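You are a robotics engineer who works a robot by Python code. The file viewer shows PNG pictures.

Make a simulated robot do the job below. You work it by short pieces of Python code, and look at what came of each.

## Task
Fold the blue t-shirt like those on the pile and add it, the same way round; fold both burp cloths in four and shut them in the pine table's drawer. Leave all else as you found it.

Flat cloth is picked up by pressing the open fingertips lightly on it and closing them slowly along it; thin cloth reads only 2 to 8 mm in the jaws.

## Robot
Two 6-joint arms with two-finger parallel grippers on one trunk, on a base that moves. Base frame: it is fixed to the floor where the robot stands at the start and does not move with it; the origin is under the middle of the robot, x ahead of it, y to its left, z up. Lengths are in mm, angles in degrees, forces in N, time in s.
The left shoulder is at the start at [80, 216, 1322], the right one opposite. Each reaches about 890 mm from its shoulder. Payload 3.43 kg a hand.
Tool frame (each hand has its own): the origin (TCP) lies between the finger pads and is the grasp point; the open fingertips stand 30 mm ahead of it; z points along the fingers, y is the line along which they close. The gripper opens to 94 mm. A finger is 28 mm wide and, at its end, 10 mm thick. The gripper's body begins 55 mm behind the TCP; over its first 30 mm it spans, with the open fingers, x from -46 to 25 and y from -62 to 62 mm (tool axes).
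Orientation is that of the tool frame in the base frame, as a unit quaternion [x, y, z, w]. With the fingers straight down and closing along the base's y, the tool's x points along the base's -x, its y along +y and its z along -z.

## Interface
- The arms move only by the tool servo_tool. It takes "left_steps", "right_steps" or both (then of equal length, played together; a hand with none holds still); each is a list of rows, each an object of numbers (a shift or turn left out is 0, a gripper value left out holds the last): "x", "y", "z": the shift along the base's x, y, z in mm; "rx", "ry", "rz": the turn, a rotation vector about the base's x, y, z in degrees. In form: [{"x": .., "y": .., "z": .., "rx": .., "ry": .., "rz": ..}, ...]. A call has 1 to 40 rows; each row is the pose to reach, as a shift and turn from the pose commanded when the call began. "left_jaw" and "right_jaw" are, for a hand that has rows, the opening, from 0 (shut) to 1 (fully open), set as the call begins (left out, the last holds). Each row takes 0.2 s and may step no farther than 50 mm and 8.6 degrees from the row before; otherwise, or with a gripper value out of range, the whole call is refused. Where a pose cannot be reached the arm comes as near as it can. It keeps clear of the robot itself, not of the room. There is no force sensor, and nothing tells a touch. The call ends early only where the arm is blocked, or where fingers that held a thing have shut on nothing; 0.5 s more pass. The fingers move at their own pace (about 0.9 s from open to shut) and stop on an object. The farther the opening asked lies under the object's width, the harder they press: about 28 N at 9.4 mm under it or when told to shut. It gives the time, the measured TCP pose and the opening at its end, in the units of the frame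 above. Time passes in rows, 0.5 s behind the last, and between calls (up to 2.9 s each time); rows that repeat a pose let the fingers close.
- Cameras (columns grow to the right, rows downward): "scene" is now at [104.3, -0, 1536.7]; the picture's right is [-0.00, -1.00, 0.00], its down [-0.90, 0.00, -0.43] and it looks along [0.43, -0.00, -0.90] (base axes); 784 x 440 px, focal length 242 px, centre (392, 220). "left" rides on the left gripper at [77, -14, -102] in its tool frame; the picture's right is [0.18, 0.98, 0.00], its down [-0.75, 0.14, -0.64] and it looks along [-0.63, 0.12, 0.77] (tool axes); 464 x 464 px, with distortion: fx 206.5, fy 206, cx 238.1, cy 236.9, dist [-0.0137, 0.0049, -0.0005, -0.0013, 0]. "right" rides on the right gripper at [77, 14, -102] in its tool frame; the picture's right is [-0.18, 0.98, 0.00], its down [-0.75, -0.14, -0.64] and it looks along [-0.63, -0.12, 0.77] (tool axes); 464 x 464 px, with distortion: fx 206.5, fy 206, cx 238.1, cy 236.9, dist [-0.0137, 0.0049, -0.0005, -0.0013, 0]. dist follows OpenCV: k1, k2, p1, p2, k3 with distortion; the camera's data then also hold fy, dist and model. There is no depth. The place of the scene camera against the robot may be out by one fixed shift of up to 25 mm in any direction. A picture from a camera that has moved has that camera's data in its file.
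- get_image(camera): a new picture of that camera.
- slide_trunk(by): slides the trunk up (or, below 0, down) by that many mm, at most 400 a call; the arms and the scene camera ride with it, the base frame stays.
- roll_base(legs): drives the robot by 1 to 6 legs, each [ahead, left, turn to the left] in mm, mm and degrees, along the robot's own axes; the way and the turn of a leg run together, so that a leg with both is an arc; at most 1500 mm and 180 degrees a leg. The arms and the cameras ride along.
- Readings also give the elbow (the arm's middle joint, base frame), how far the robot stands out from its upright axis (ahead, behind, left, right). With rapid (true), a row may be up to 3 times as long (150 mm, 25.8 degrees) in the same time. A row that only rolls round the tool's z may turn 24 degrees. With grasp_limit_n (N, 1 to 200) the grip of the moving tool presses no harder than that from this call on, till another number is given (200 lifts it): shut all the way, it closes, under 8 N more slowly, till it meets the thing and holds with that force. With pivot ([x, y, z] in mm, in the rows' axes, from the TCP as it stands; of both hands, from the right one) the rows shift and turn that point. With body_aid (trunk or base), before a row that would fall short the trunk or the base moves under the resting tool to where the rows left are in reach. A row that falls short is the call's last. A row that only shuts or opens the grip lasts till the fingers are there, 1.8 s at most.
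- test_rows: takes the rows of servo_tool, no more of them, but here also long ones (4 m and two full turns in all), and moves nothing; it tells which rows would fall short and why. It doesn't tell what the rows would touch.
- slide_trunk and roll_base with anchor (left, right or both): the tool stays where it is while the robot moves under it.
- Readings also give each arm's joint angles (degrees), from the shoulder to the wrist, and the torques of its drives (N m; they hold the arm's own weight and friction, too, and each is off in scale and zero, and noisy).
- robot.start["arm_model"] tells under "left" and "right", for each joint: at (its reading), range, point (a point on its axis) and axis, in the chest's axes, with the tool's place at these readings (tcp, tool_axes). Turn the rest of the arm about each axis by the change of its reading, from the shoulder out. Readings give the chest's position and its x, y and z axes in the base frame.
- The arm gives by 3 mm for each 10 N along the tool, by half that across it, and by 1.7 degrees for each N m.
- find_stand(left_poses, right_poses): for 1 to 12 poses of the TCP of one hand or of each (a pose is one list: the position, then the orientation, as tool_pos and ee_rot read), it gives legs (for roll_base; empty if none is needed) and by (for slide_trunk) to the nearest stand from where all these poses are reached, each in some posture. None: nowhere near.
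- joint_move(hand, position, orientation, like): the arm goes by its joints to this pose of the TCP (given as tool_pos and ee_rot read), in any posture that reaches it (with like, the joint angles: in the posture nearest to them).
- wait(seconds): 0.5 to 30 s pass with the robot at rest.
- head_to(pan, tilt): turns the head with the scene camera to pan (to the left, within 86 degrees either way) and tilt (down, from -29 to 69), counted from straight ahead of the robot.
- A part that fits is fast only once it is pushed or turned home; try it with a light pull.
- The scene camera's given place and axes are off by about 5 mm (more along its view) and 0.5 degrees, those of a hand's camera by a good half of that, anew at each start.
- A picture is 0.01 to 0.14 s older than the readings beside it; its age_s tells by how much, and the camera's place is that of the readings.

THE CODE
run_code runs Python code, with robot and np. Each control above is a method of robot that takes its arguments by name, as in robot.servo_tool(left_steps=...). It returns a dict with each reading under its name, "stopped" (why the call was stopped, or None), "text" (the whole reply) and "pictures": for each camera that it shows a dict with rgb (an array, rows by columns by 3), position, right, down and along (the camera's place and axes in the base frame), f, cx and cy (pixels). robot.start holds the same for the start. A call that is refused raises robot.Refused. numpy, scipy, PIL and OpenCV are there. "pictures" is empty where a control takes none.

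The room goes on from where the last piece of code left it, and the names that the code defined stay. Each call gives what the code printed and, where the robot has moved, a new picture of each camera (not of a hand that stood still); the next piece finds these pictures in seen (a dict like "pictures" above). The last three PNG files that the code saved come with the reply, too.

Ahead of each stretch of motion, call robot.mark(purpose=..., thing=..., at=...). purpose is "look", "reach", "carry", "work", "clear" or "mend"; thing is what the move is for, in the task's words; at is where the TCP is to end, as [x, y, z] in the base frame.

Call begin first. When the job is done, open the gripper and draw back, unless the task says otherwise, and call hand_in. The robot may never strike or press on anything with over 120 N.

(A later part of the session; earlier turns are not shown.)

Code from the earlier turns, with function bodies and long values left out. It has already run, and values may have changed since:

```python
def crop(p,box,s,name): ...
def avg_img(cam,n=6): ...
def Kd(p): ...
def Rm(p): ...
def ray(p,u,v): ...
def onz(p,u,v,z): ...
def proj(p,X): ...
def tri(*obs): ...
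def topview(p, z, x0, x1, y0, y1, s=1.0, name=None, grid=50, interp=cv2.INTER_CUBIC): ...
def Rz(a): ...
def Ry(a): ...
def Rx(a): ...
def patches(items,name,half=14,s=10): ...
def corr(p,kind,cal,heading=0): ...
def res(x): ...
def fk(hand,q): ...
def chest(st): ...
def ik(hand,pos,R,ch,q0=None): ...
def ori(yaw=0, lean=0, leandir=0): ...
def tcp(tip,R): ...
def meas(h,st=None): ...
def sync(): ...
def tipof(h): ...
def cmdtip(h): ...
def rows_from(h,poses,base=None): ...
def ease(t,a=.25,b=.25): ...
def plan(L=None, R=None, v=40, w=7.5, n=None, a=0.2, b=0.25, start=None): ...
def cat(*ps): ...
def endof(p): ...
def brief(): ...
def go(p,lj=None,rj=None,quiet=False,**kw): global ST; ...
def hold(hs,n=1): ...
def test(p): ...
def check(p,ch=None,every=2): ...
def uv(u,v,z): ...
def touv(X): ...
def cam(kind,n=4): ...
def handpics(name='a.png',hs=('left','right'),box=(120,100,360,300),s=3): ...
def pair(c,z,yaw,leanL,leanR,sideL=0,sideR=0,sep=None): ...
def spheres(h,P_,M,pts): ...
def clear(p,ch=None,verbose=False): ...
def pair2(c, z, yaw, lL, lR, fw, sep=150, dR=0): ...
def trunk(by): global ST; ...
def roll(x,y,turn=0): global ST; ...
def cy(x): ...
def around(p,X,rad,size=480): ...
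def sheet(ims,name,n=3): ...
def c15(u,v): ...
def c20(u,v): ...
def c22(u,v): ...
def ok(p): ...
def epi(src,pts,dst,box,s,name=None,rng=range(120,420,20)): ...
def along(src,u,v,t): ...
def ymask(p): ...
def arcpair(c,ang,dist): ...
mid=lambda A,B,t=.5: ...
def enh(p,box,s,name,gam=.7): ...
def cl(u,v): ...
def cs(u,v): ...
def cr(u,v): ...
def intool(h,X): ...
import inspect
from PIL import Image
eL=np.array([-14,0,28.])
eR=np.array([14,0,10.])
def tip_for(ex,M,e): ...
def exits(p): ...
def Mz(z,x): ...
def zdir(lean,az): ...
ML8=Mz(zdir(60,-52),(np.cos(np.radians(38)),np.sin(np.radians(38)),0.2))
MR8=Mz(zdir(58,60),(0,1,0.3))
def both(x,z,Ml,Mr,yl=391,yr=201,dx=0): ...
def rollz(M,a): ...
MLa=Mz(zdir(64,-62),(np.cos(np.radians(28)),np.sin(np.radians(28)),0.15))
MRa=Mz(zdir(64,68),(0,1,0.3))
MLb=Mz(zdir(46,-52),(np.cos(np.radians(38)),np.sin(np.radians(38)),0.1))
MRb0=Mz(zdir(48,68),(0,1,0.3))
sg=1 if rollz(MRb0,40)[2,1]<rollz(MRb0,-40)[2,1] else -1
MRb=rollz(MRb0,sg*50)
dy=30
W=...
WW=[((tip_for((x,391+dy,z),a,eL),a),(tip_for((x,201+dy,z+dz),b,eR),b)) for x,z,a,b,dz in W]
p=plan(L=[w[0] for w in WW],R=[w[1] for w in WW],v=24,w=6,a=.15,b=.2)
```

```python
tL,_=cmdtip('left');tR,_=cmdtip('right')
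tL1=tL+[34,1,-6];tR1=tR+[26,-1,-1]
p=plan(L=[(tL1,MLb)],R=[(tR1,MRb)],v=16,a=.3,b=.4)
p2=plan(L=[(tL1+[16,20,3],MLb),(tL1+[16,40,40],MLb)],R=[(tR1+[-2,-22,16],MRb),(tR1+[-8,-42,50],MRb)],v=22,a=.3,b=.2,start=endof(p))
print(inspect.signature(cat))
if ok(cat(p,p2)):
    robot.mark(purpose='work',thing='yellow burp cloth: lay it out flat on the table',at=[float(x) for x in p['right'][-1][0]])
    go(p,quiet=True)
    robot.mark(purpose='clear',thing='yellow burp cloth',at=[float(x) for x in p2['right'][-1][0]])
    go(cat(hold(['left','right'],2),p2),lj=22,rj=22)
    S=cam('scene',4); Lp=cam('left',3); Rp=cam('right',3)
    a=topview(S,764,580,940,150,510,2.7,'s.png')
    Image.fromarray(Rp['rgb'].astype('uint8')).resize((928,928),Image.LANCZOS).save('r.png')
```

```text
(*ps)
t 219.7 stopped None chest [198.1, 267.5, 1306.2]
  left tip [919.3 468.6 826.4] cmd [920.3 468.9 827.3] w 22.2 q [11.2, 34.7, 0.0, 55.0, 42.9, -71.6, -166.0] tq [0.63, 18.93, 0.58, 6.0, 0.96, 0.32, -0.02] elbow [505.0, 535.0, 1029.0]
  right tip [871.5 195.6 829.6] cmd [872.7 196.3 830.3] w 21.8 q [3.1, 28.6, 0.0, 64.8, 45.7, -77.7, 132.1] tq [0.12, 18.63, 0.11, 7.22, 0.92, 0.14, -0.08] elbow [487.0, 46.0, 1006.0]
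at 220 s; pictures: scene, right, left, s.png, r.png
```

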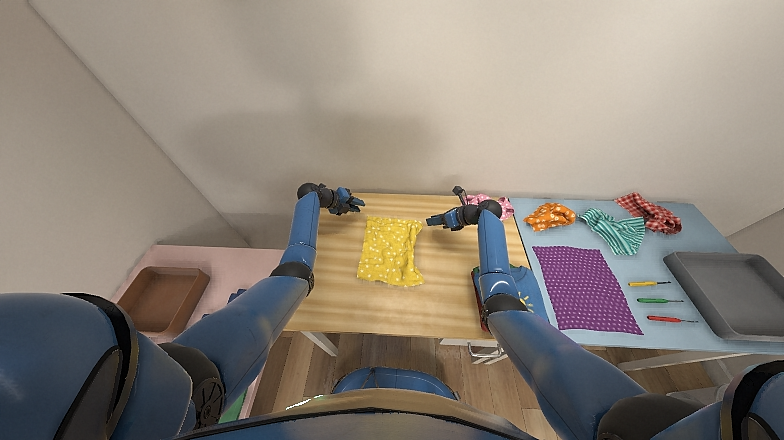

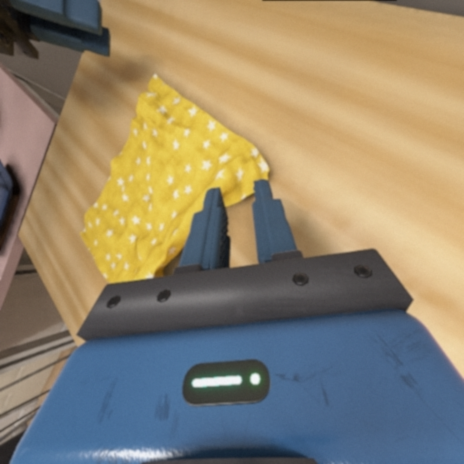

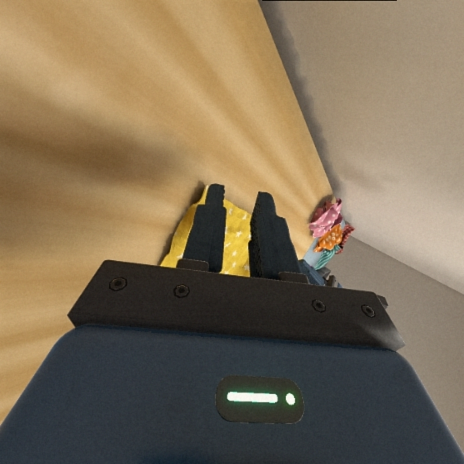

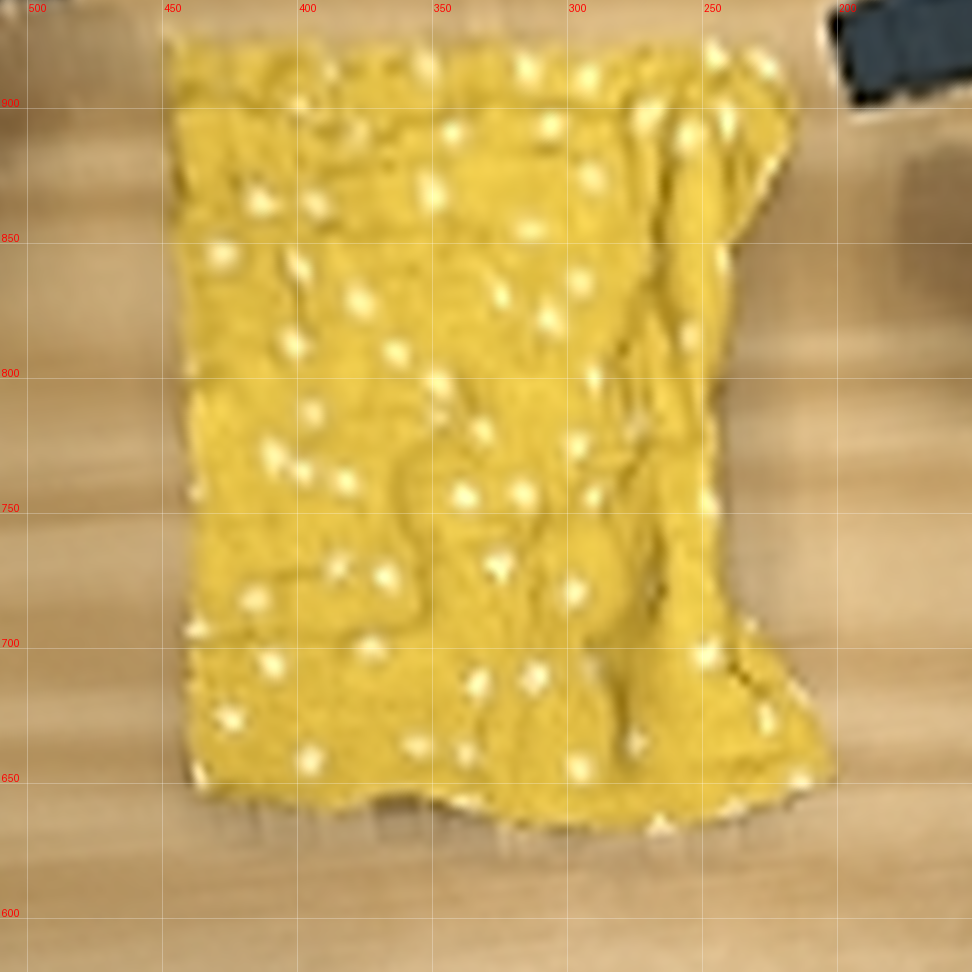

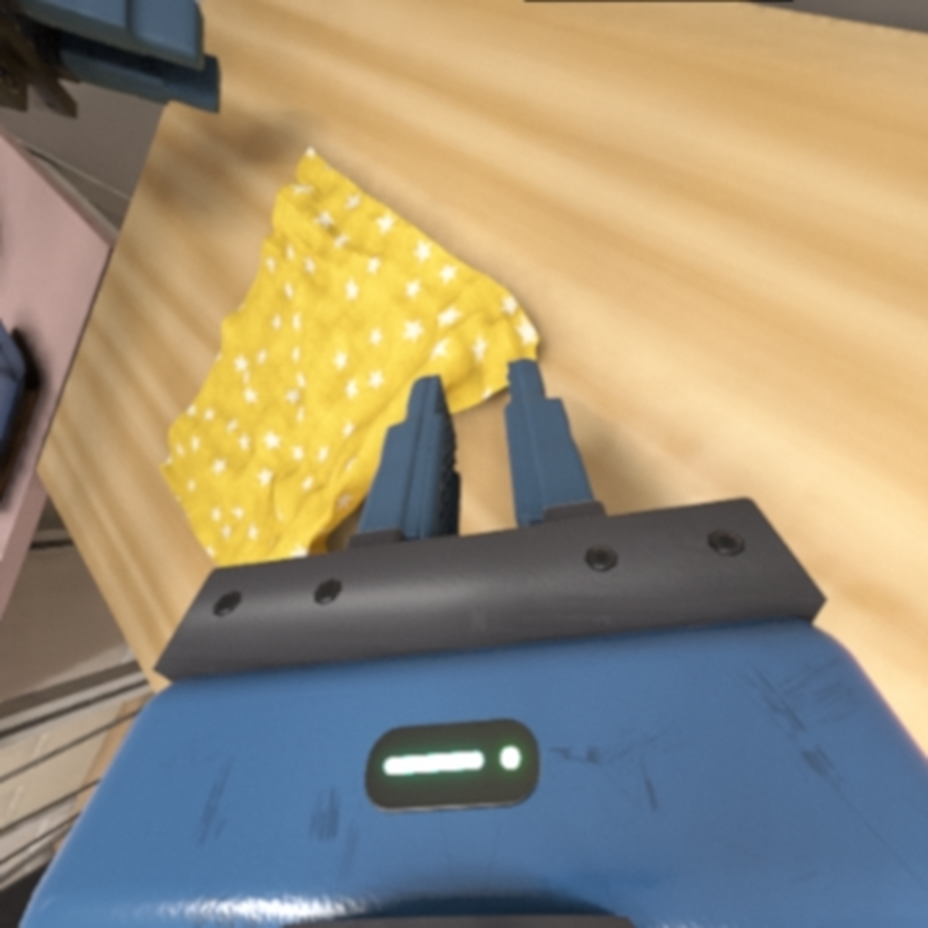

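```python
MV=ori(-90,0)
p=plan(L=[((800,460,850),mid(MLb,MV,.5)),((650,436,825),MV)],R=[((830,210,835),mid(MRb,MV,.5)),((780,236,812),MV)],v=36,w=7,a=.25,b=.35)
clear(p);check(p,every=6)
if ok(p):
    robot.mark(purpose='reach',thing='right edge and near corners of the yellow burp cloth',at=[float(x) for x in p['right'][-1][0]])
    go(p,lj=40,rj=64)
    S=cam('scene',4); Lp=cam('left',3); Rp=cam('right',3)
    Image.fromarray(Rp['rgb'].astype('uint8')).resize((928,928),Image.LANCZOS).save('r.png')
    Image.fromarray(Lp['rgb'].astype('uint8')).resize((928,928),Image.LANCZOS).save('l.png')
```

```text
arm gap [261, 258, 255, 249, 242, 219, 195, 173, 151, 130, 113, 102, 95, 91, 90]
over table [83, 88, 95, 103, 112, 120, 127, 133, 136, 136, 135, 133, 131, 130, 130]
ik err [0, 0, 0, 0, 0, 0, 0, 0, 0, 0, 0, 0, 1, 4, 5]
left 0 [904. 486. 850.] q [  11.   34.    0.   56.   42.  -72. -164.] err 0.0 elbow [ 503.  534. 1027.]
left 6 [793. 468. 877.] q [   3.   18.    0.   95.   16.  -95. -118.] err 0.0 elbow [421. 496. 973.]
left 12 [661. 439. 858.] q [  -7.    7.    0.  110.    1. -115.  -85.] err 1.3 elbow [357. 475. 952.]
left 13 [653. 437. 856.] q [  -8.    6.    0.  110.    0. -115.  -83.] err 4.4 elbow [350. 475. 950.]
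left 14 [650. 436. 855.] q [  -8.    6.    0.  110.   -0. -115.  -83.] err 5.4 elbow [348. 475. 950.]
right 0 [864. 176. 851.] q [  3.  29.   0.  65.  45. -78. 132.] err 0.0 elbow [ 489.   46. 1007.]
right 6 [829. 197. 862.] q [ -5.  31.   0.  72.  24. -95. 123.] err 0.0 elbow [ 498.   77. 1015.]
right 12 [784. 233. 845.] q [ -18.   30.    0.   73.    2. -103.  111.] err 0.0 elbow [ 484.  123. 1012.]
right 14 [780. 236. 842.] q [ -19.   30.    0.   73.   -0. -103.  110.] err 0.0 elbow [ 482.  127. 1011.]
left hand would fall short: row 14, 15 (row 14: joint 5 at its end (1 is at the shoulder); short by 8.0 mm and 2.0 degrees; the last pose is in reach with the trunk moved by 50.0 mm; with body_aid the robot looks for a place from which the rows are in reach)
at 220 s; pictures: scene
```

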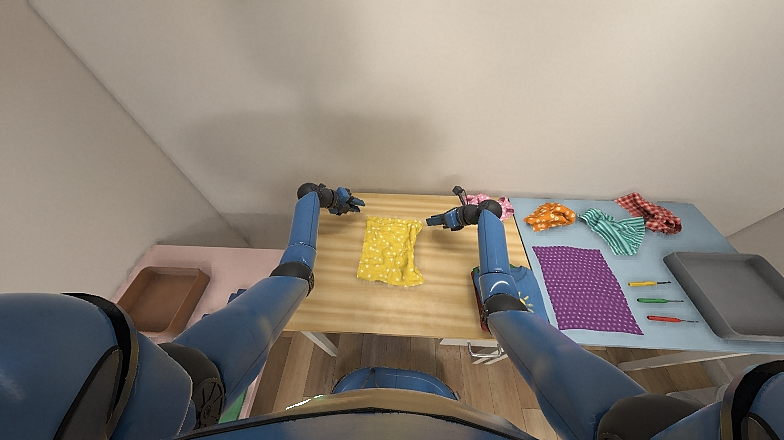

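```python
p=plan(L=[((800,460,845),mid(MLb,MV,.5)),((650,436,806),MV)],R=[((830,210,835),mid(MRb,MV,.5)),((780,236,806),MV)],v=36,w=7,a=.25,b=.35)
if ok(p):
    robot.mark(purpose='reach',thing='right edge and near corners of the yellow burp cloth',at=[float(x) for x in p['right'][-1][0]])
    go(p,lj=40,rj=64)
    S=cam('scene',4); Lp=cam('left',3); Rp=cam('right',3)
    Image.fromarray(Rp['rgb'].astype('uint8')).resize((928,928),Image.LANCZOS).save('r.png')
    Image.fromarray(Lp['rgb'].astype('uint8')).resize((928,928),Image.LANCZOS).save('l.png')
```

```text
t 223.0 stopped None chest [198.0, 267.5, 1306.2]
  left tip [649.4 435.5 805. ] cmd [650. 436. 806.] w 40.2 q [-8.2, 5.6, 0.0, 107.6, 0.3, -113.2, -82.9] tq [0.13, 9.38, 0.6, 5.8, 0.1, -0.12, 0.01] elbow [345.0, 475.0, 949.0]
  right tip [779.1 235.6 805.4] cmd [780. 236. 806.] w 64.4 q [-19.1, 29.7, 0.0, 72.5, 0.0, -102.2, 110.5] tq [0.14, 18.69, 0.14, 6.66, 0.1, 0.02, 0.04] elbow [480.0, 126.0, 1010.0]
at 223 s; pictures: scene, right, left, r.png, l.png
```

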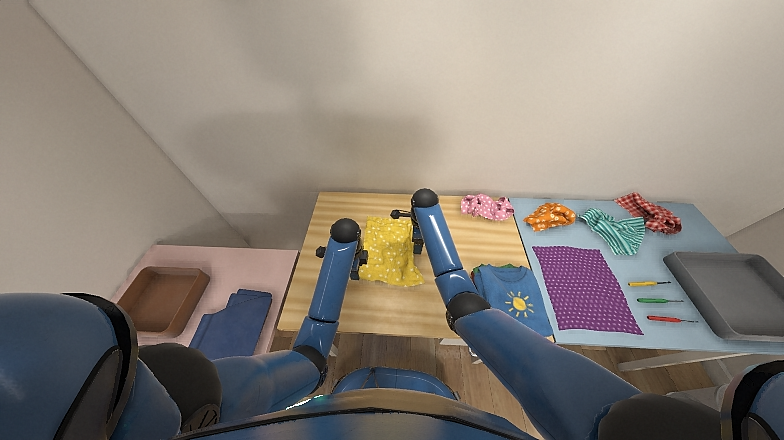

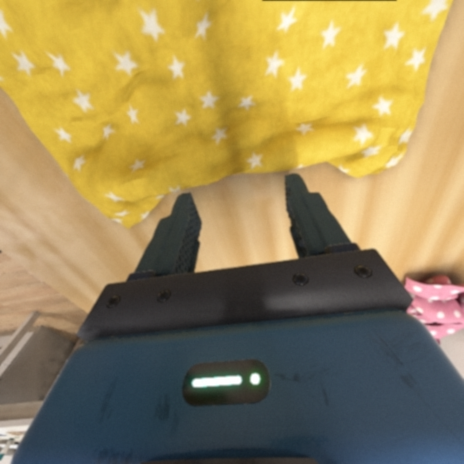

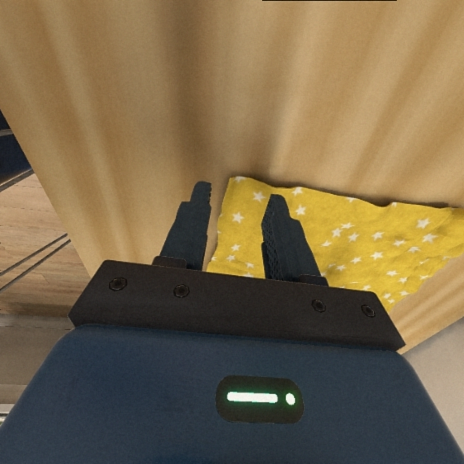

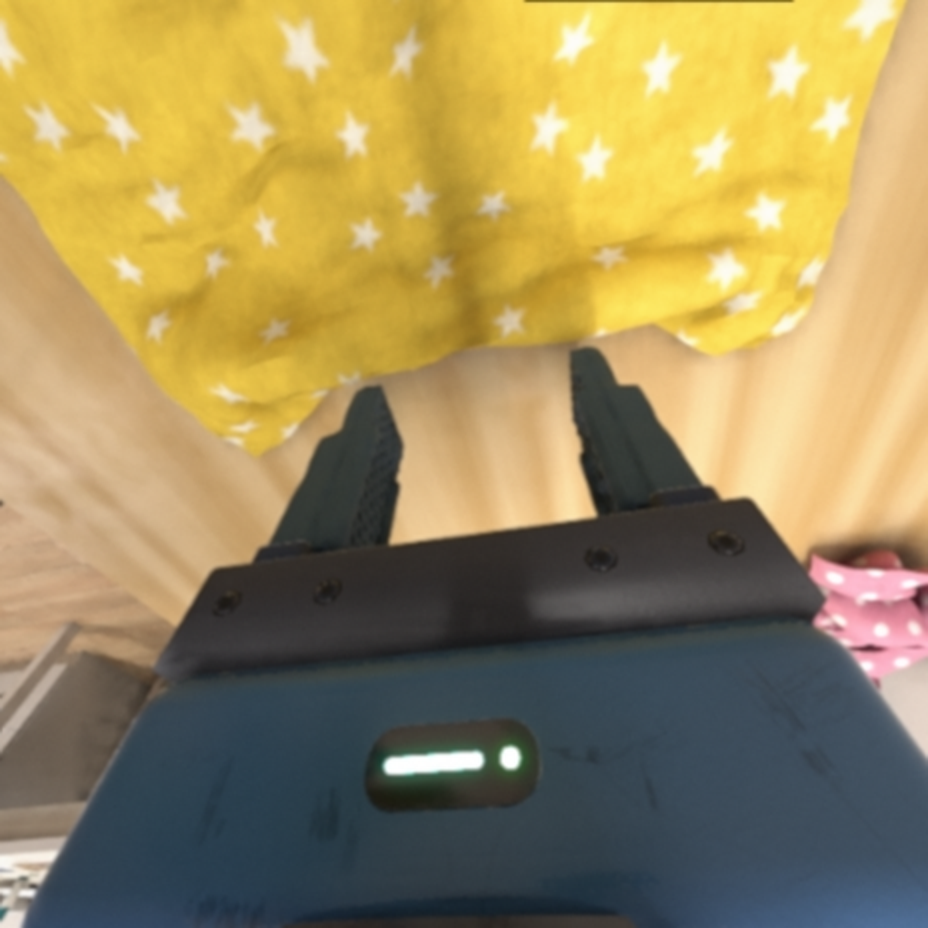

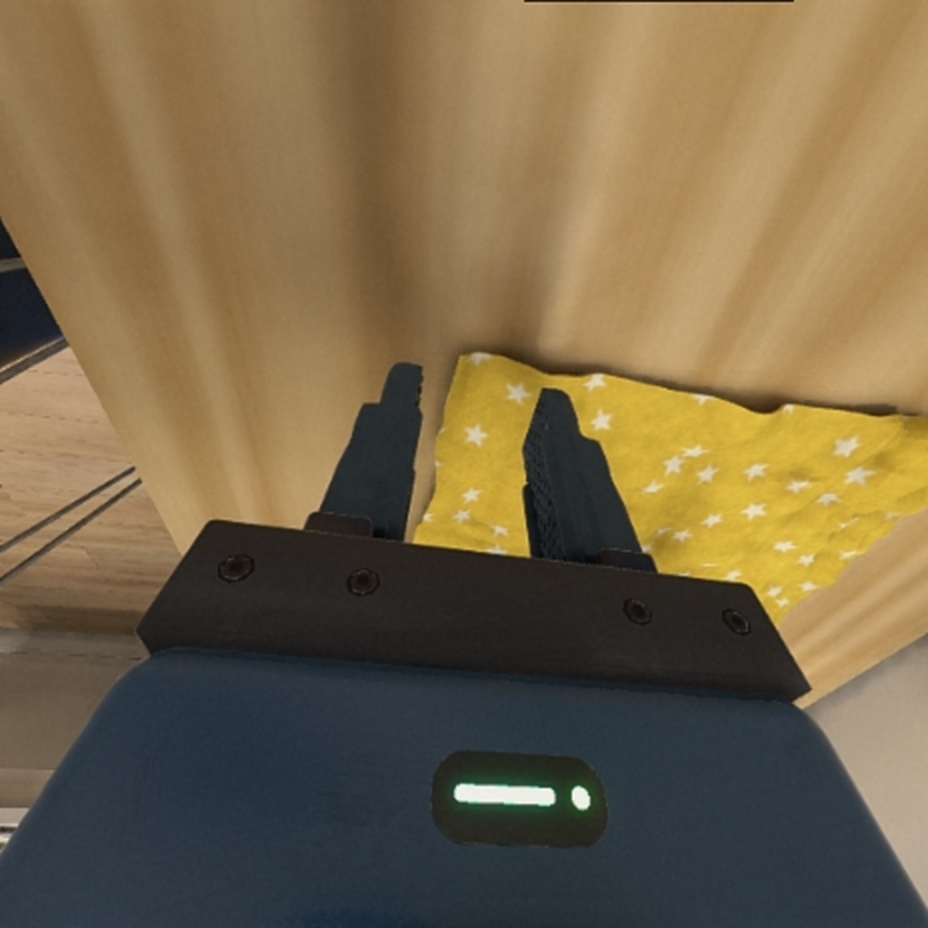

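```python
a=topview(Rp,764,600,940,170,400,3,'r.png');b=topview(Lp,764,600,940,250,480,3,'l.png')
print('Dp',tri((Lp,230.5,177),(S,357.5,278)),onz(Lp,230.5,177,764))
print('B',tri((Rp,130,227),(S,424,282.5)),onz(Rp,130,227,764))
enh(S,(345,205,440,295),10,'s.png')
import pickle
Yflat=(S,Lp,Rp)
```

```text
Dp (array([643.2, 432.9, 764.9]), [0.6, 0.6]) [642.7 432.8 764. ]
B (array([654.6, 200.9, 759.3]), [0.1, 0.1]) [658.3 203.9 764. ]
at 223 s; pictures: r.png, l.png, s.png
```

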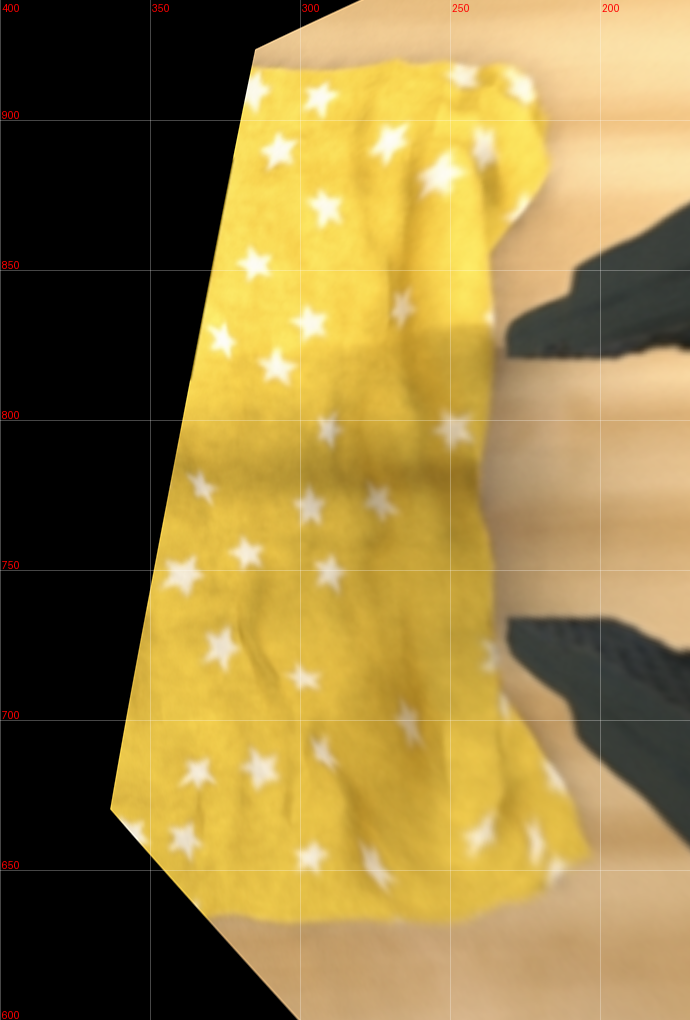

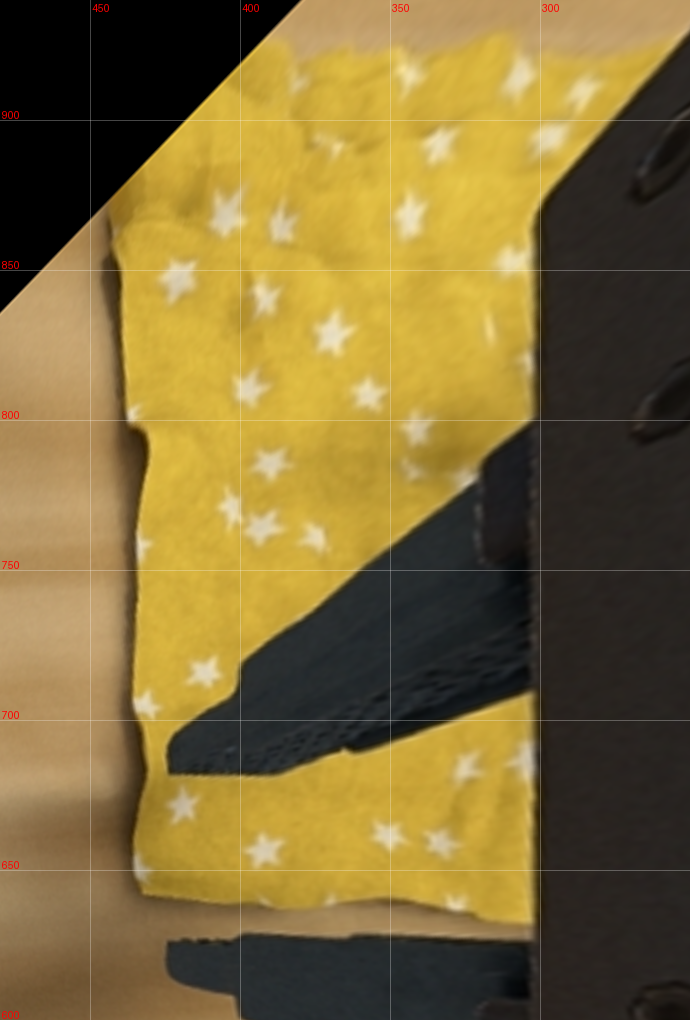

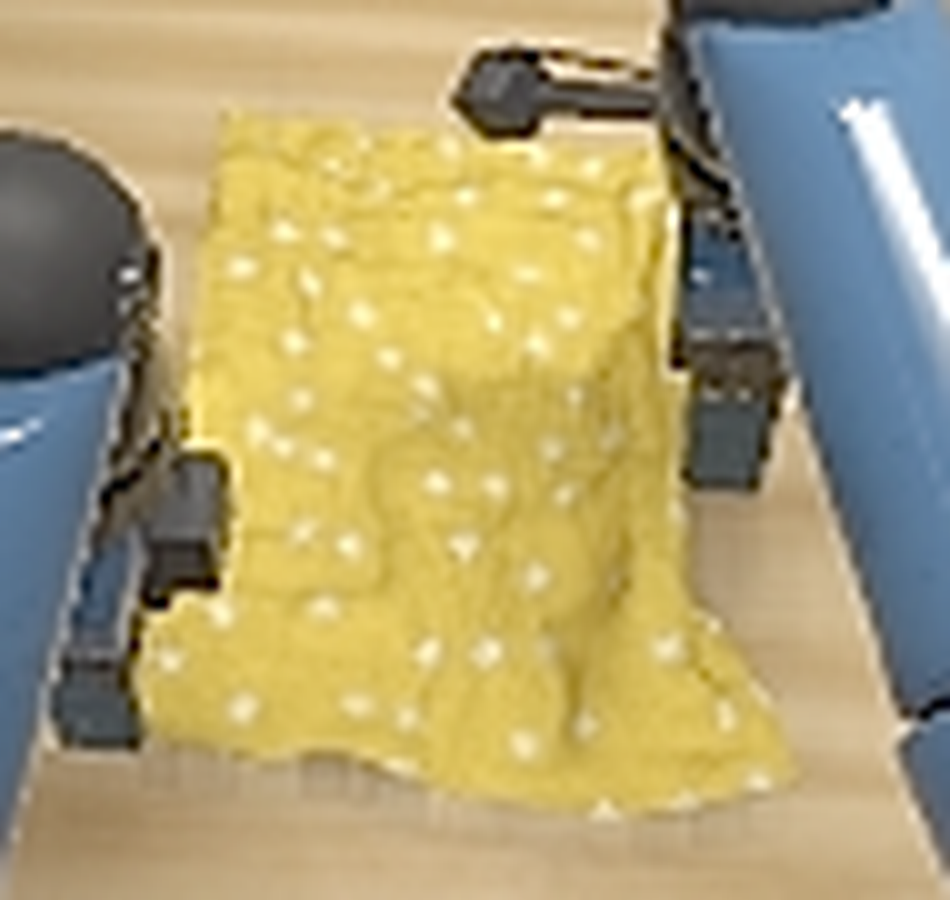

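```python
p=plan(L=[((740,428,795),MV),((783,424,778),MV),((783,424,761.3),MV)],R=[((782,246,795),MV),((783,254,780),MV),((783,254,762.3),MV)],v=26,a=.3,b=.35)
p2=plan(L=[((783,499,761.3),MV)],R=[((783,329,761.3),MV)],v=13,a=.2,b=.2,start=endof(p))
p3=plan(L=[((783,499,780),MV),((740,504,800),MV)],R=[((783,329,780),MV),((745,320,800),MV)],v=22,a=.3,b=.3,start=endof(p2))
clear(cat(p,p2,p3))
if ok(cat(p,p2,p3)):
    robot.mark(purpose='mend',thing='yellow burp cloth: roll out its tucked right edge',at=[783,329,792])
    go(cat(p,p2),lj=86)
    Rp=cam('right',2);Image.fromarray(Rp['rgb'].astype('uint8')).resize((928,928),Image.LANCZOS).save('r.png')
    S=cam('scene',2);enh(S,(320,205,440,295),8,'s.png')
```

```text
arm gap [89, 78, 62, 46, 36, 16, 11, 11, 11, 11, 11, 11, 11, 11, 11, 11, 11, 11, 11, 15, 22, 25]
over table [123, 123, 121, 117, 112, 104, 95, 83, 79, 79, 79, 79, 79, 79, 79, 79, 79, 86, 101, 111, 117, 118]
t 226.9 stopped None chest [197.4, 267.0, 1306.2]
  left tip [782.  498.2 761.7] cmd [783.  499.  761.3] w 85.8 q [0.8, 25.4, 0.0, 71.5, 0.4, -97.0, -92.0] tq [1.16, 14.24, 0.2, 5.47, -0.26, -0.24, 0.05] elbow [463.0, 490.0, 995.0]
  right tip [782.1 328.3 762.7] cmd [783.  329.  761.3] w 64.4 q [-27.8, 38.9, 0.0, 48.8, 0.0, -87.8, 119.1] tq [-0.58, 18.13, 0.13, 6.2, 0.21, 0.17, 0.02] elbow [506.0, 177.0, 1047.0]
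at 227 s; pictures: scene, right, left, r.png, s.png
```

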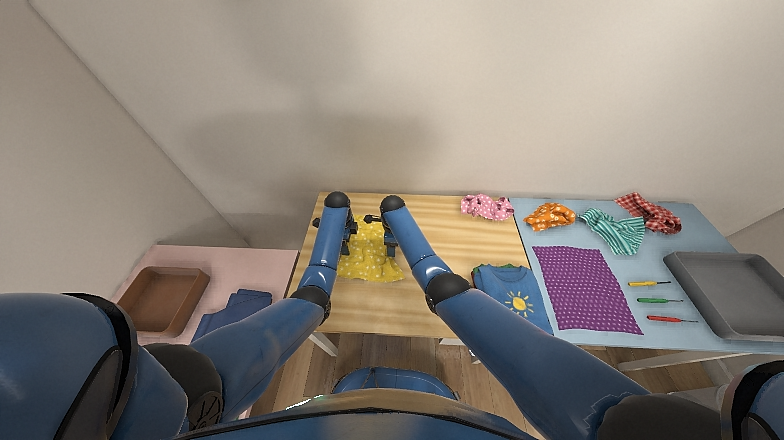

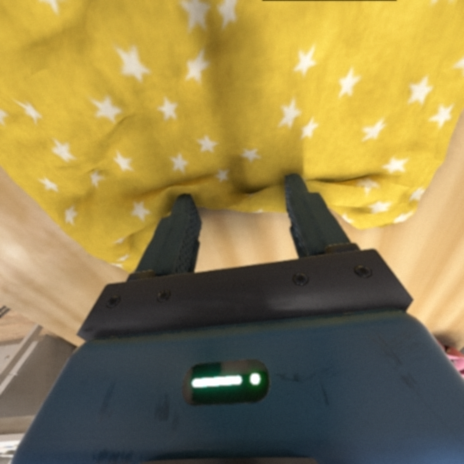

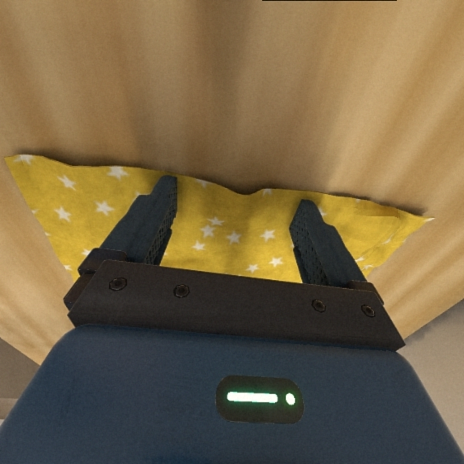

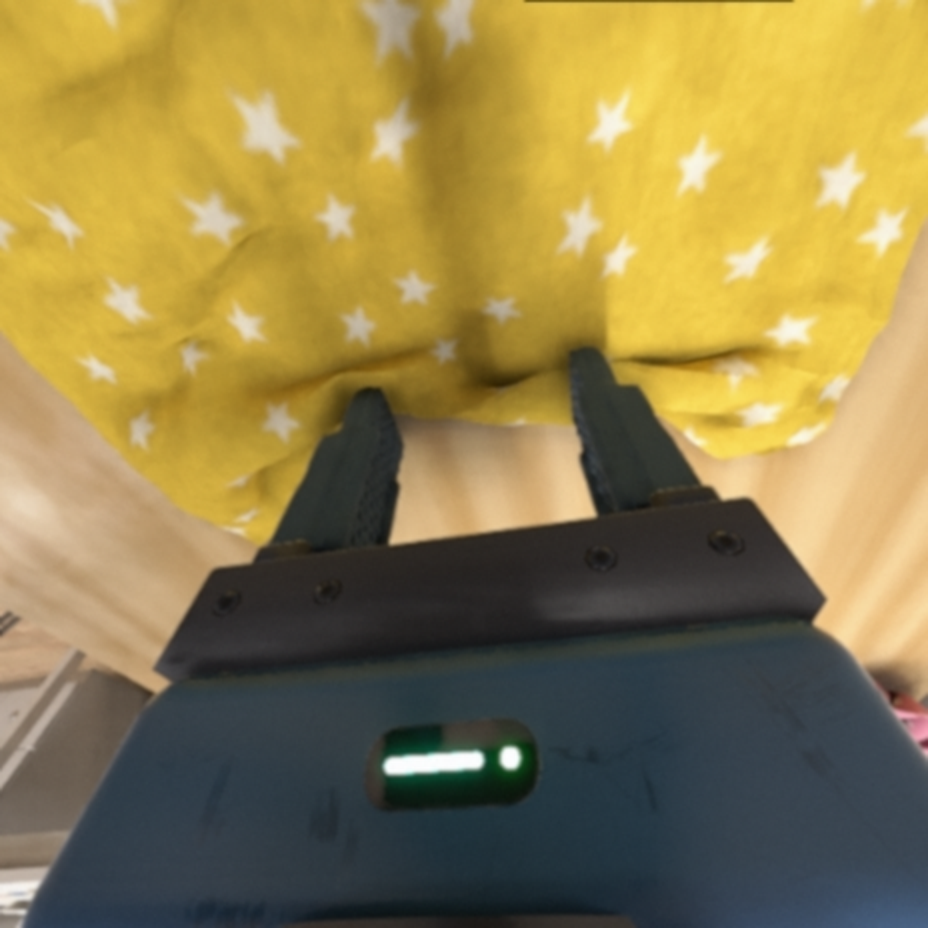

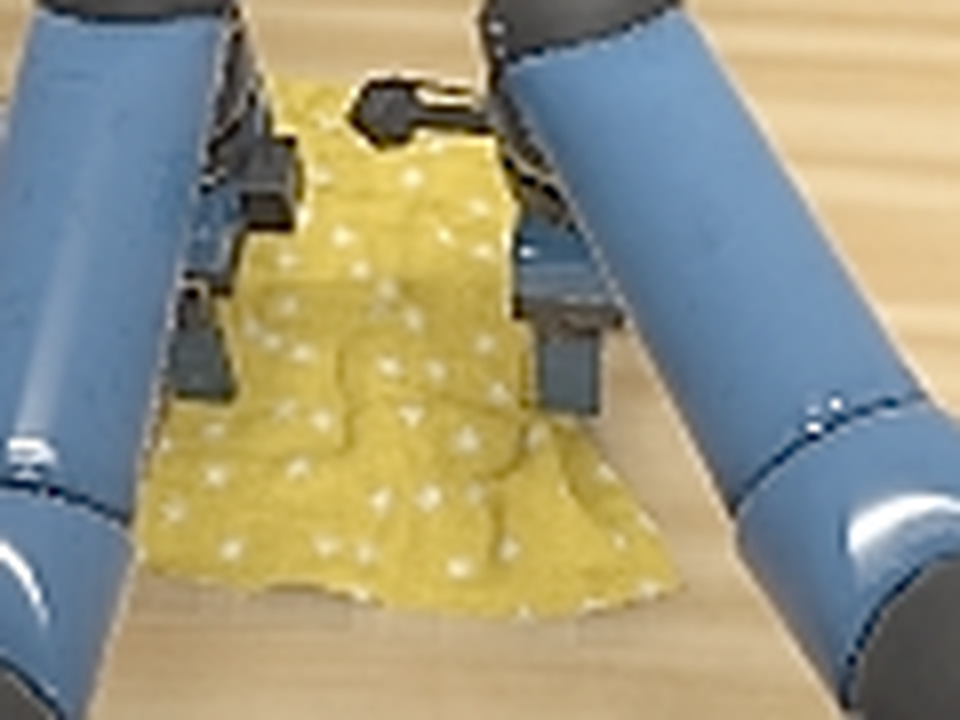

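```python
Rp=cam('right',4);S=cam('scene',4)
a=topview(Rp,764,620,940,250,450,3.2,'r.png')
enh(Rp,(100,160,440,270),3.6,'r2.png')
```

```text
at 227 s; pictures: r.png, r2.png
```

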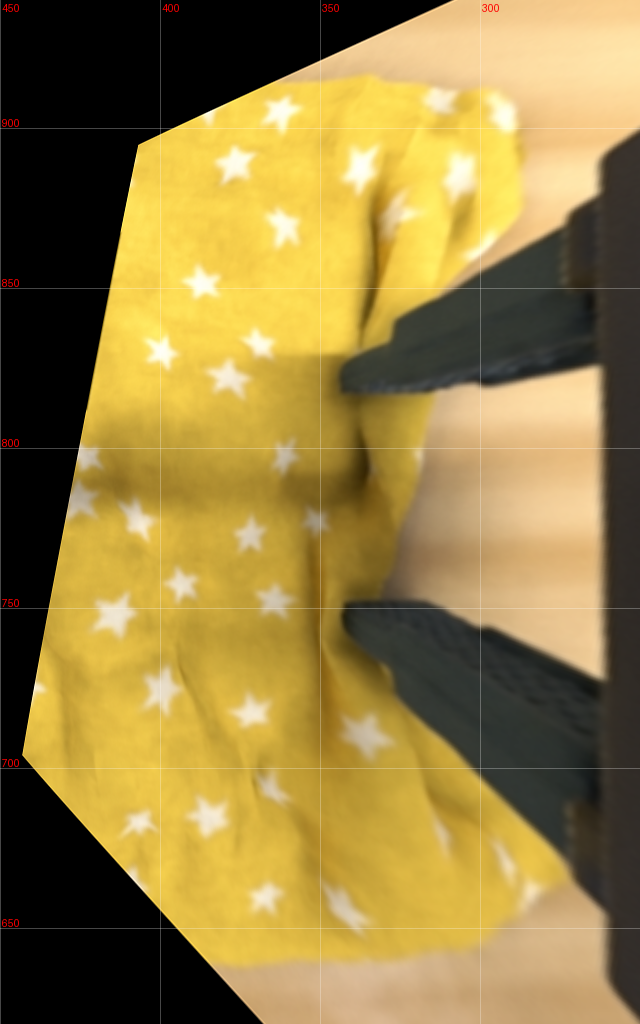

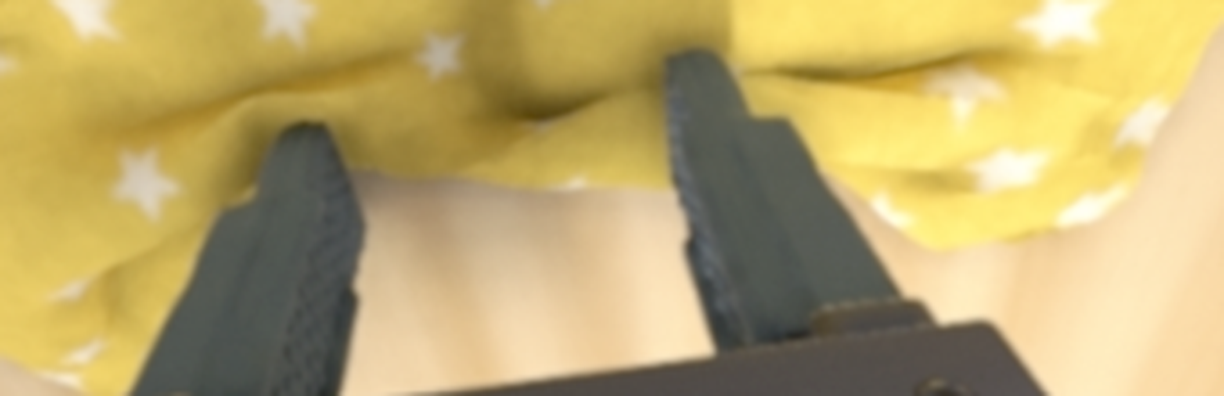

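```python
p2=plan(L=[((783,499,761.3),MV)],R=[((783,290,761.5),MV)],v=12,a=.2,b=.2)
p3=plan(L=[((783,499,778),MV),((735,502,800),MV)],R=[((783,286,778),MV),((745,280,802),MV)],v=22,a=.3,b=.3,start=endof(p2))
if ok(cat(p2,p3)):
    robot.mark(purpose='work',thing='yellow burp cloth: smooth out its right edge',at=[783,290,792])
    go(cat(p2,p3))
    Rp=cam('right',3);S=cam('scene',3);Lp=cam('left',3)
    Image.fromarray(Rp['rgb'].astype('uint8')).resize((928,928),Image.LANCZOS).save('r.png')
    a=topview(Rp,764,620,940,230,450,3.2,'r2.png')
    enh(S,(320,205,440,295),8,'s.png')
```

```text
t 229.4 stopped None chest [198.3, 267.5, 1306.2]
  left tip [734.1 501.  799.3] cmd [735. 502. 800.] w 85.8 q [1.2, 17.9, 0.0, 89.9, 0.3, -107.9, -92.4] tq [1.01, 14.45, 0.4, 6.17, 0.01, -0.13, 0.03] elbow [421.0, 490.0, 973.0]
  right tip [744.9 279.5 801.7] cmd [745. 280. 802.] w 64.4 q [-25.0, 27.0, 0.0, 76.2, 0.0, -103.2, 116.4] tq [-0.17, 17.09, 0.05, 7.34, 0.04, -0.1, -0.01] elbow [459.0, 140.0, 1000.0]
at 229 s; pictures: scene, right, left, r.png, r2.png, s.png
```

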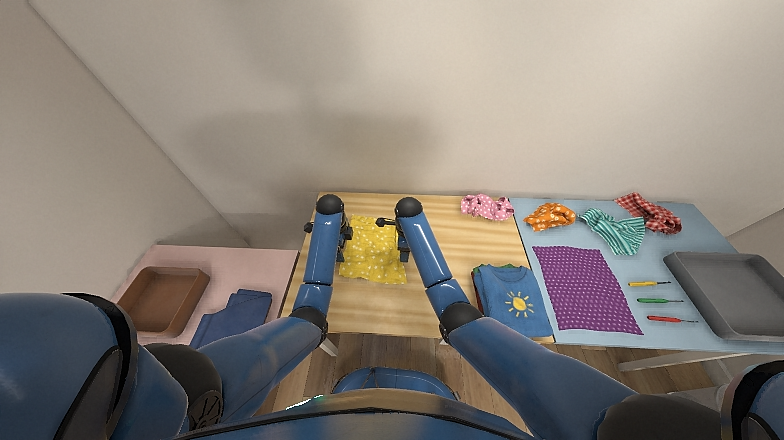

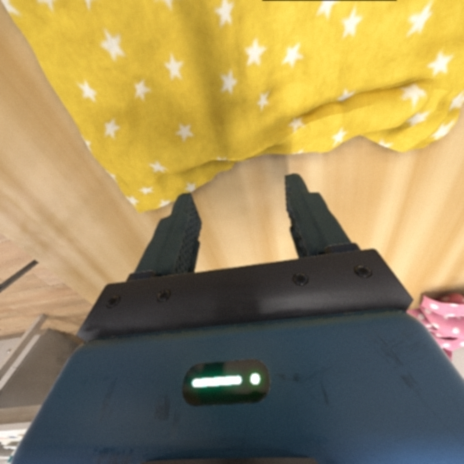

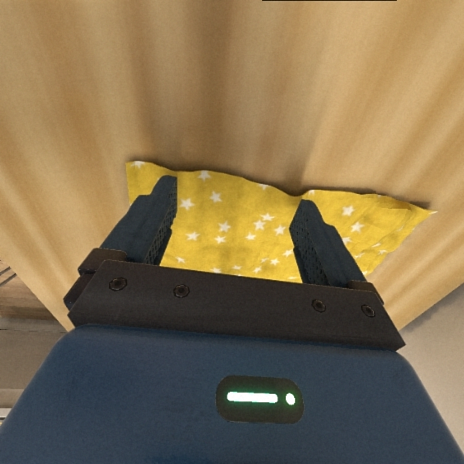

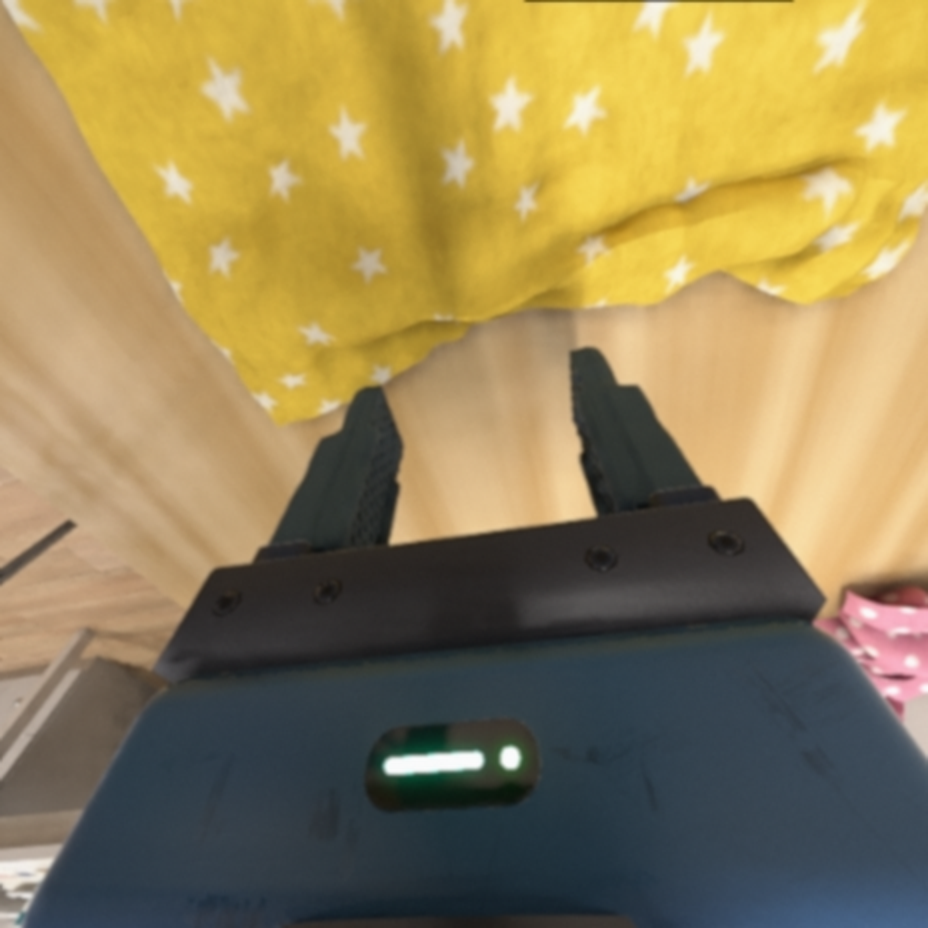

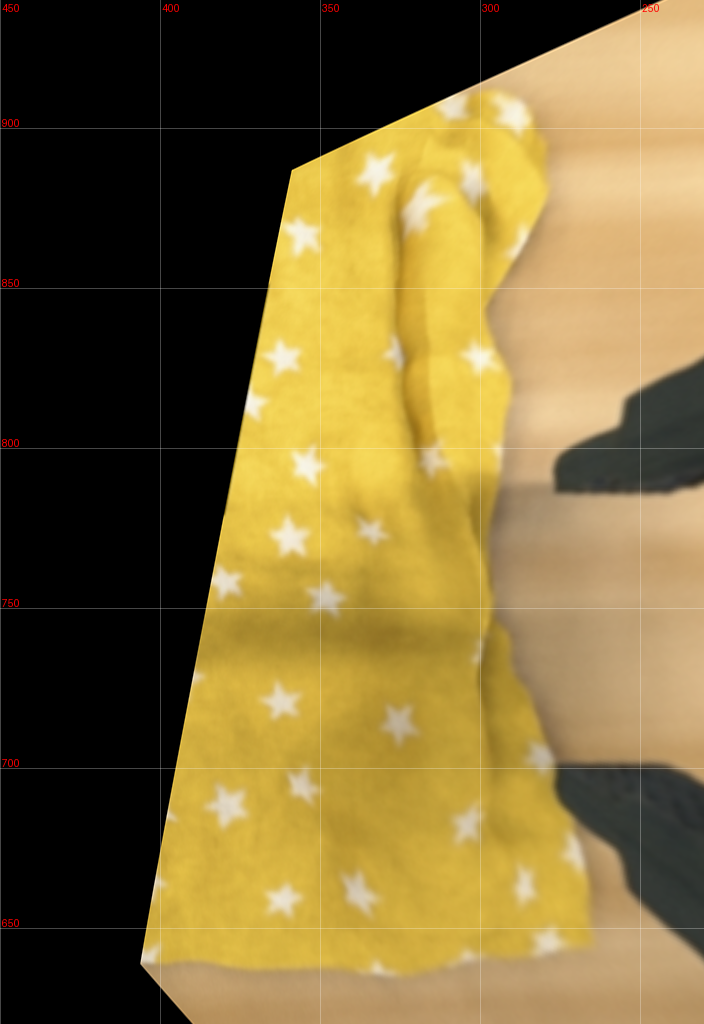

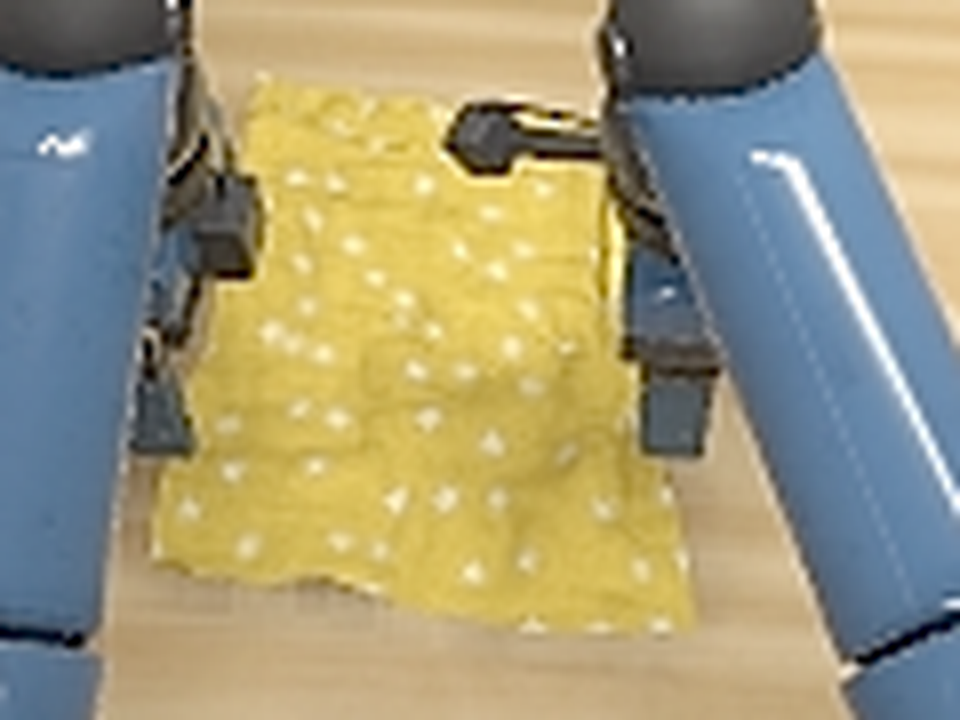

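```python
p=plan(L=[((795,500,790),MV),((815,499,774),MV),((815,499,761.3),MV)],R=[((800,302,795),MV),((822,314,778),MV),((822,314,761.5),MV)],v=26,a=.3,b=.35)
p2=plan(L=[((815,499,761.3),MV)],R=[((828,268,761.3),MV)],v=12,a=.2,b=.2,start=endof(p))
p3=plan(L=[((815,499,780),MV),((700,500,802),MV)],R=[((828,264,780),MV),((715,274,804),MV)],v=30,a=.3,b=.3,start=endof(p2))
clear(cat(p,p2,p3));check(p,every=20)
if ok(cat(p,p2,p3)):
    robot.mark(purpose='work',thing='yellow burp cloth: smooth out its right edge',at=[828,268,792])
    go(cat(p,p2,p3),rj=80)
    Rp=cam('right',3);S=cam('scene',3);Lp=cam('left',3)
    Image.fromarray(Rp['rgb'].astype('uint8')).resize((928,928),Image.LANCZOS).save('r.png')
    a=topview(Rp,764,620,940,230,450,3.2,'r2.png')
    topview(S,764,600,960,210,570,2.7,'s.png')
```

```text
arm gap [62, 55, 46, 36, 27, 27, 27, 33, 44, 56, 67, 73, 75, 77, 77, 76, 73, 70, 69]
over table [117, 116, 112, 105, 93, 83, 79, 79, 79, 79, 79, 79, 86, 100, 109, 115, 118, 119, 120]
left 0 [741. 502. 830.] q [   1.   19.    0.   88.   -0. -107.  -92.] err 0.0 elbow [427. 490. 976.]
left 6 [815. 499. 791.] q [  1.  32.   0.  61.  -0. -93. -92.] err 0.0 elbow [ 496.  490. 1017.]
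right 0 [750. 282. 832.] q [ -25.   28.    0.   74.   -0. -103.  116.] err 0.0 elbow [ 465.  143. 1004.]
right 6 [822. 314. 792.] q [-25.  48.   0.  31.  -0. -79. 116.] err 0.0 elbow [ 548.  182. 1093.]
t 233.7 stopped None chest [198.3, 267.6, 1306.2]
  left tip [699.8 499.3 801.1] cmd [700. 500. 802.] w 85.8 q [1.2, 12.6, 0.0, 97.7, 0.3, -110.4, -92.4] tq [0.9, 12.74, 0.52, 5.48, -0.08, -0.17, 0.0] elbow [389.0, 489.0, 961.0]
  right tip [714.4 273.7 803.8] cmd [715. 274. 804.] w 80.3 q [-26.0, 22.1, 0.0, 84.5, 0.0, -106.5, 117.4] tq [0.36, 16.49, 0.13, 6.65, 0.09, -0.1, -0.07] elbow [433.0, 131.0, 984.0]
at 234 s; pictures: scene, right, left, r.png, r2.png, s.png
```

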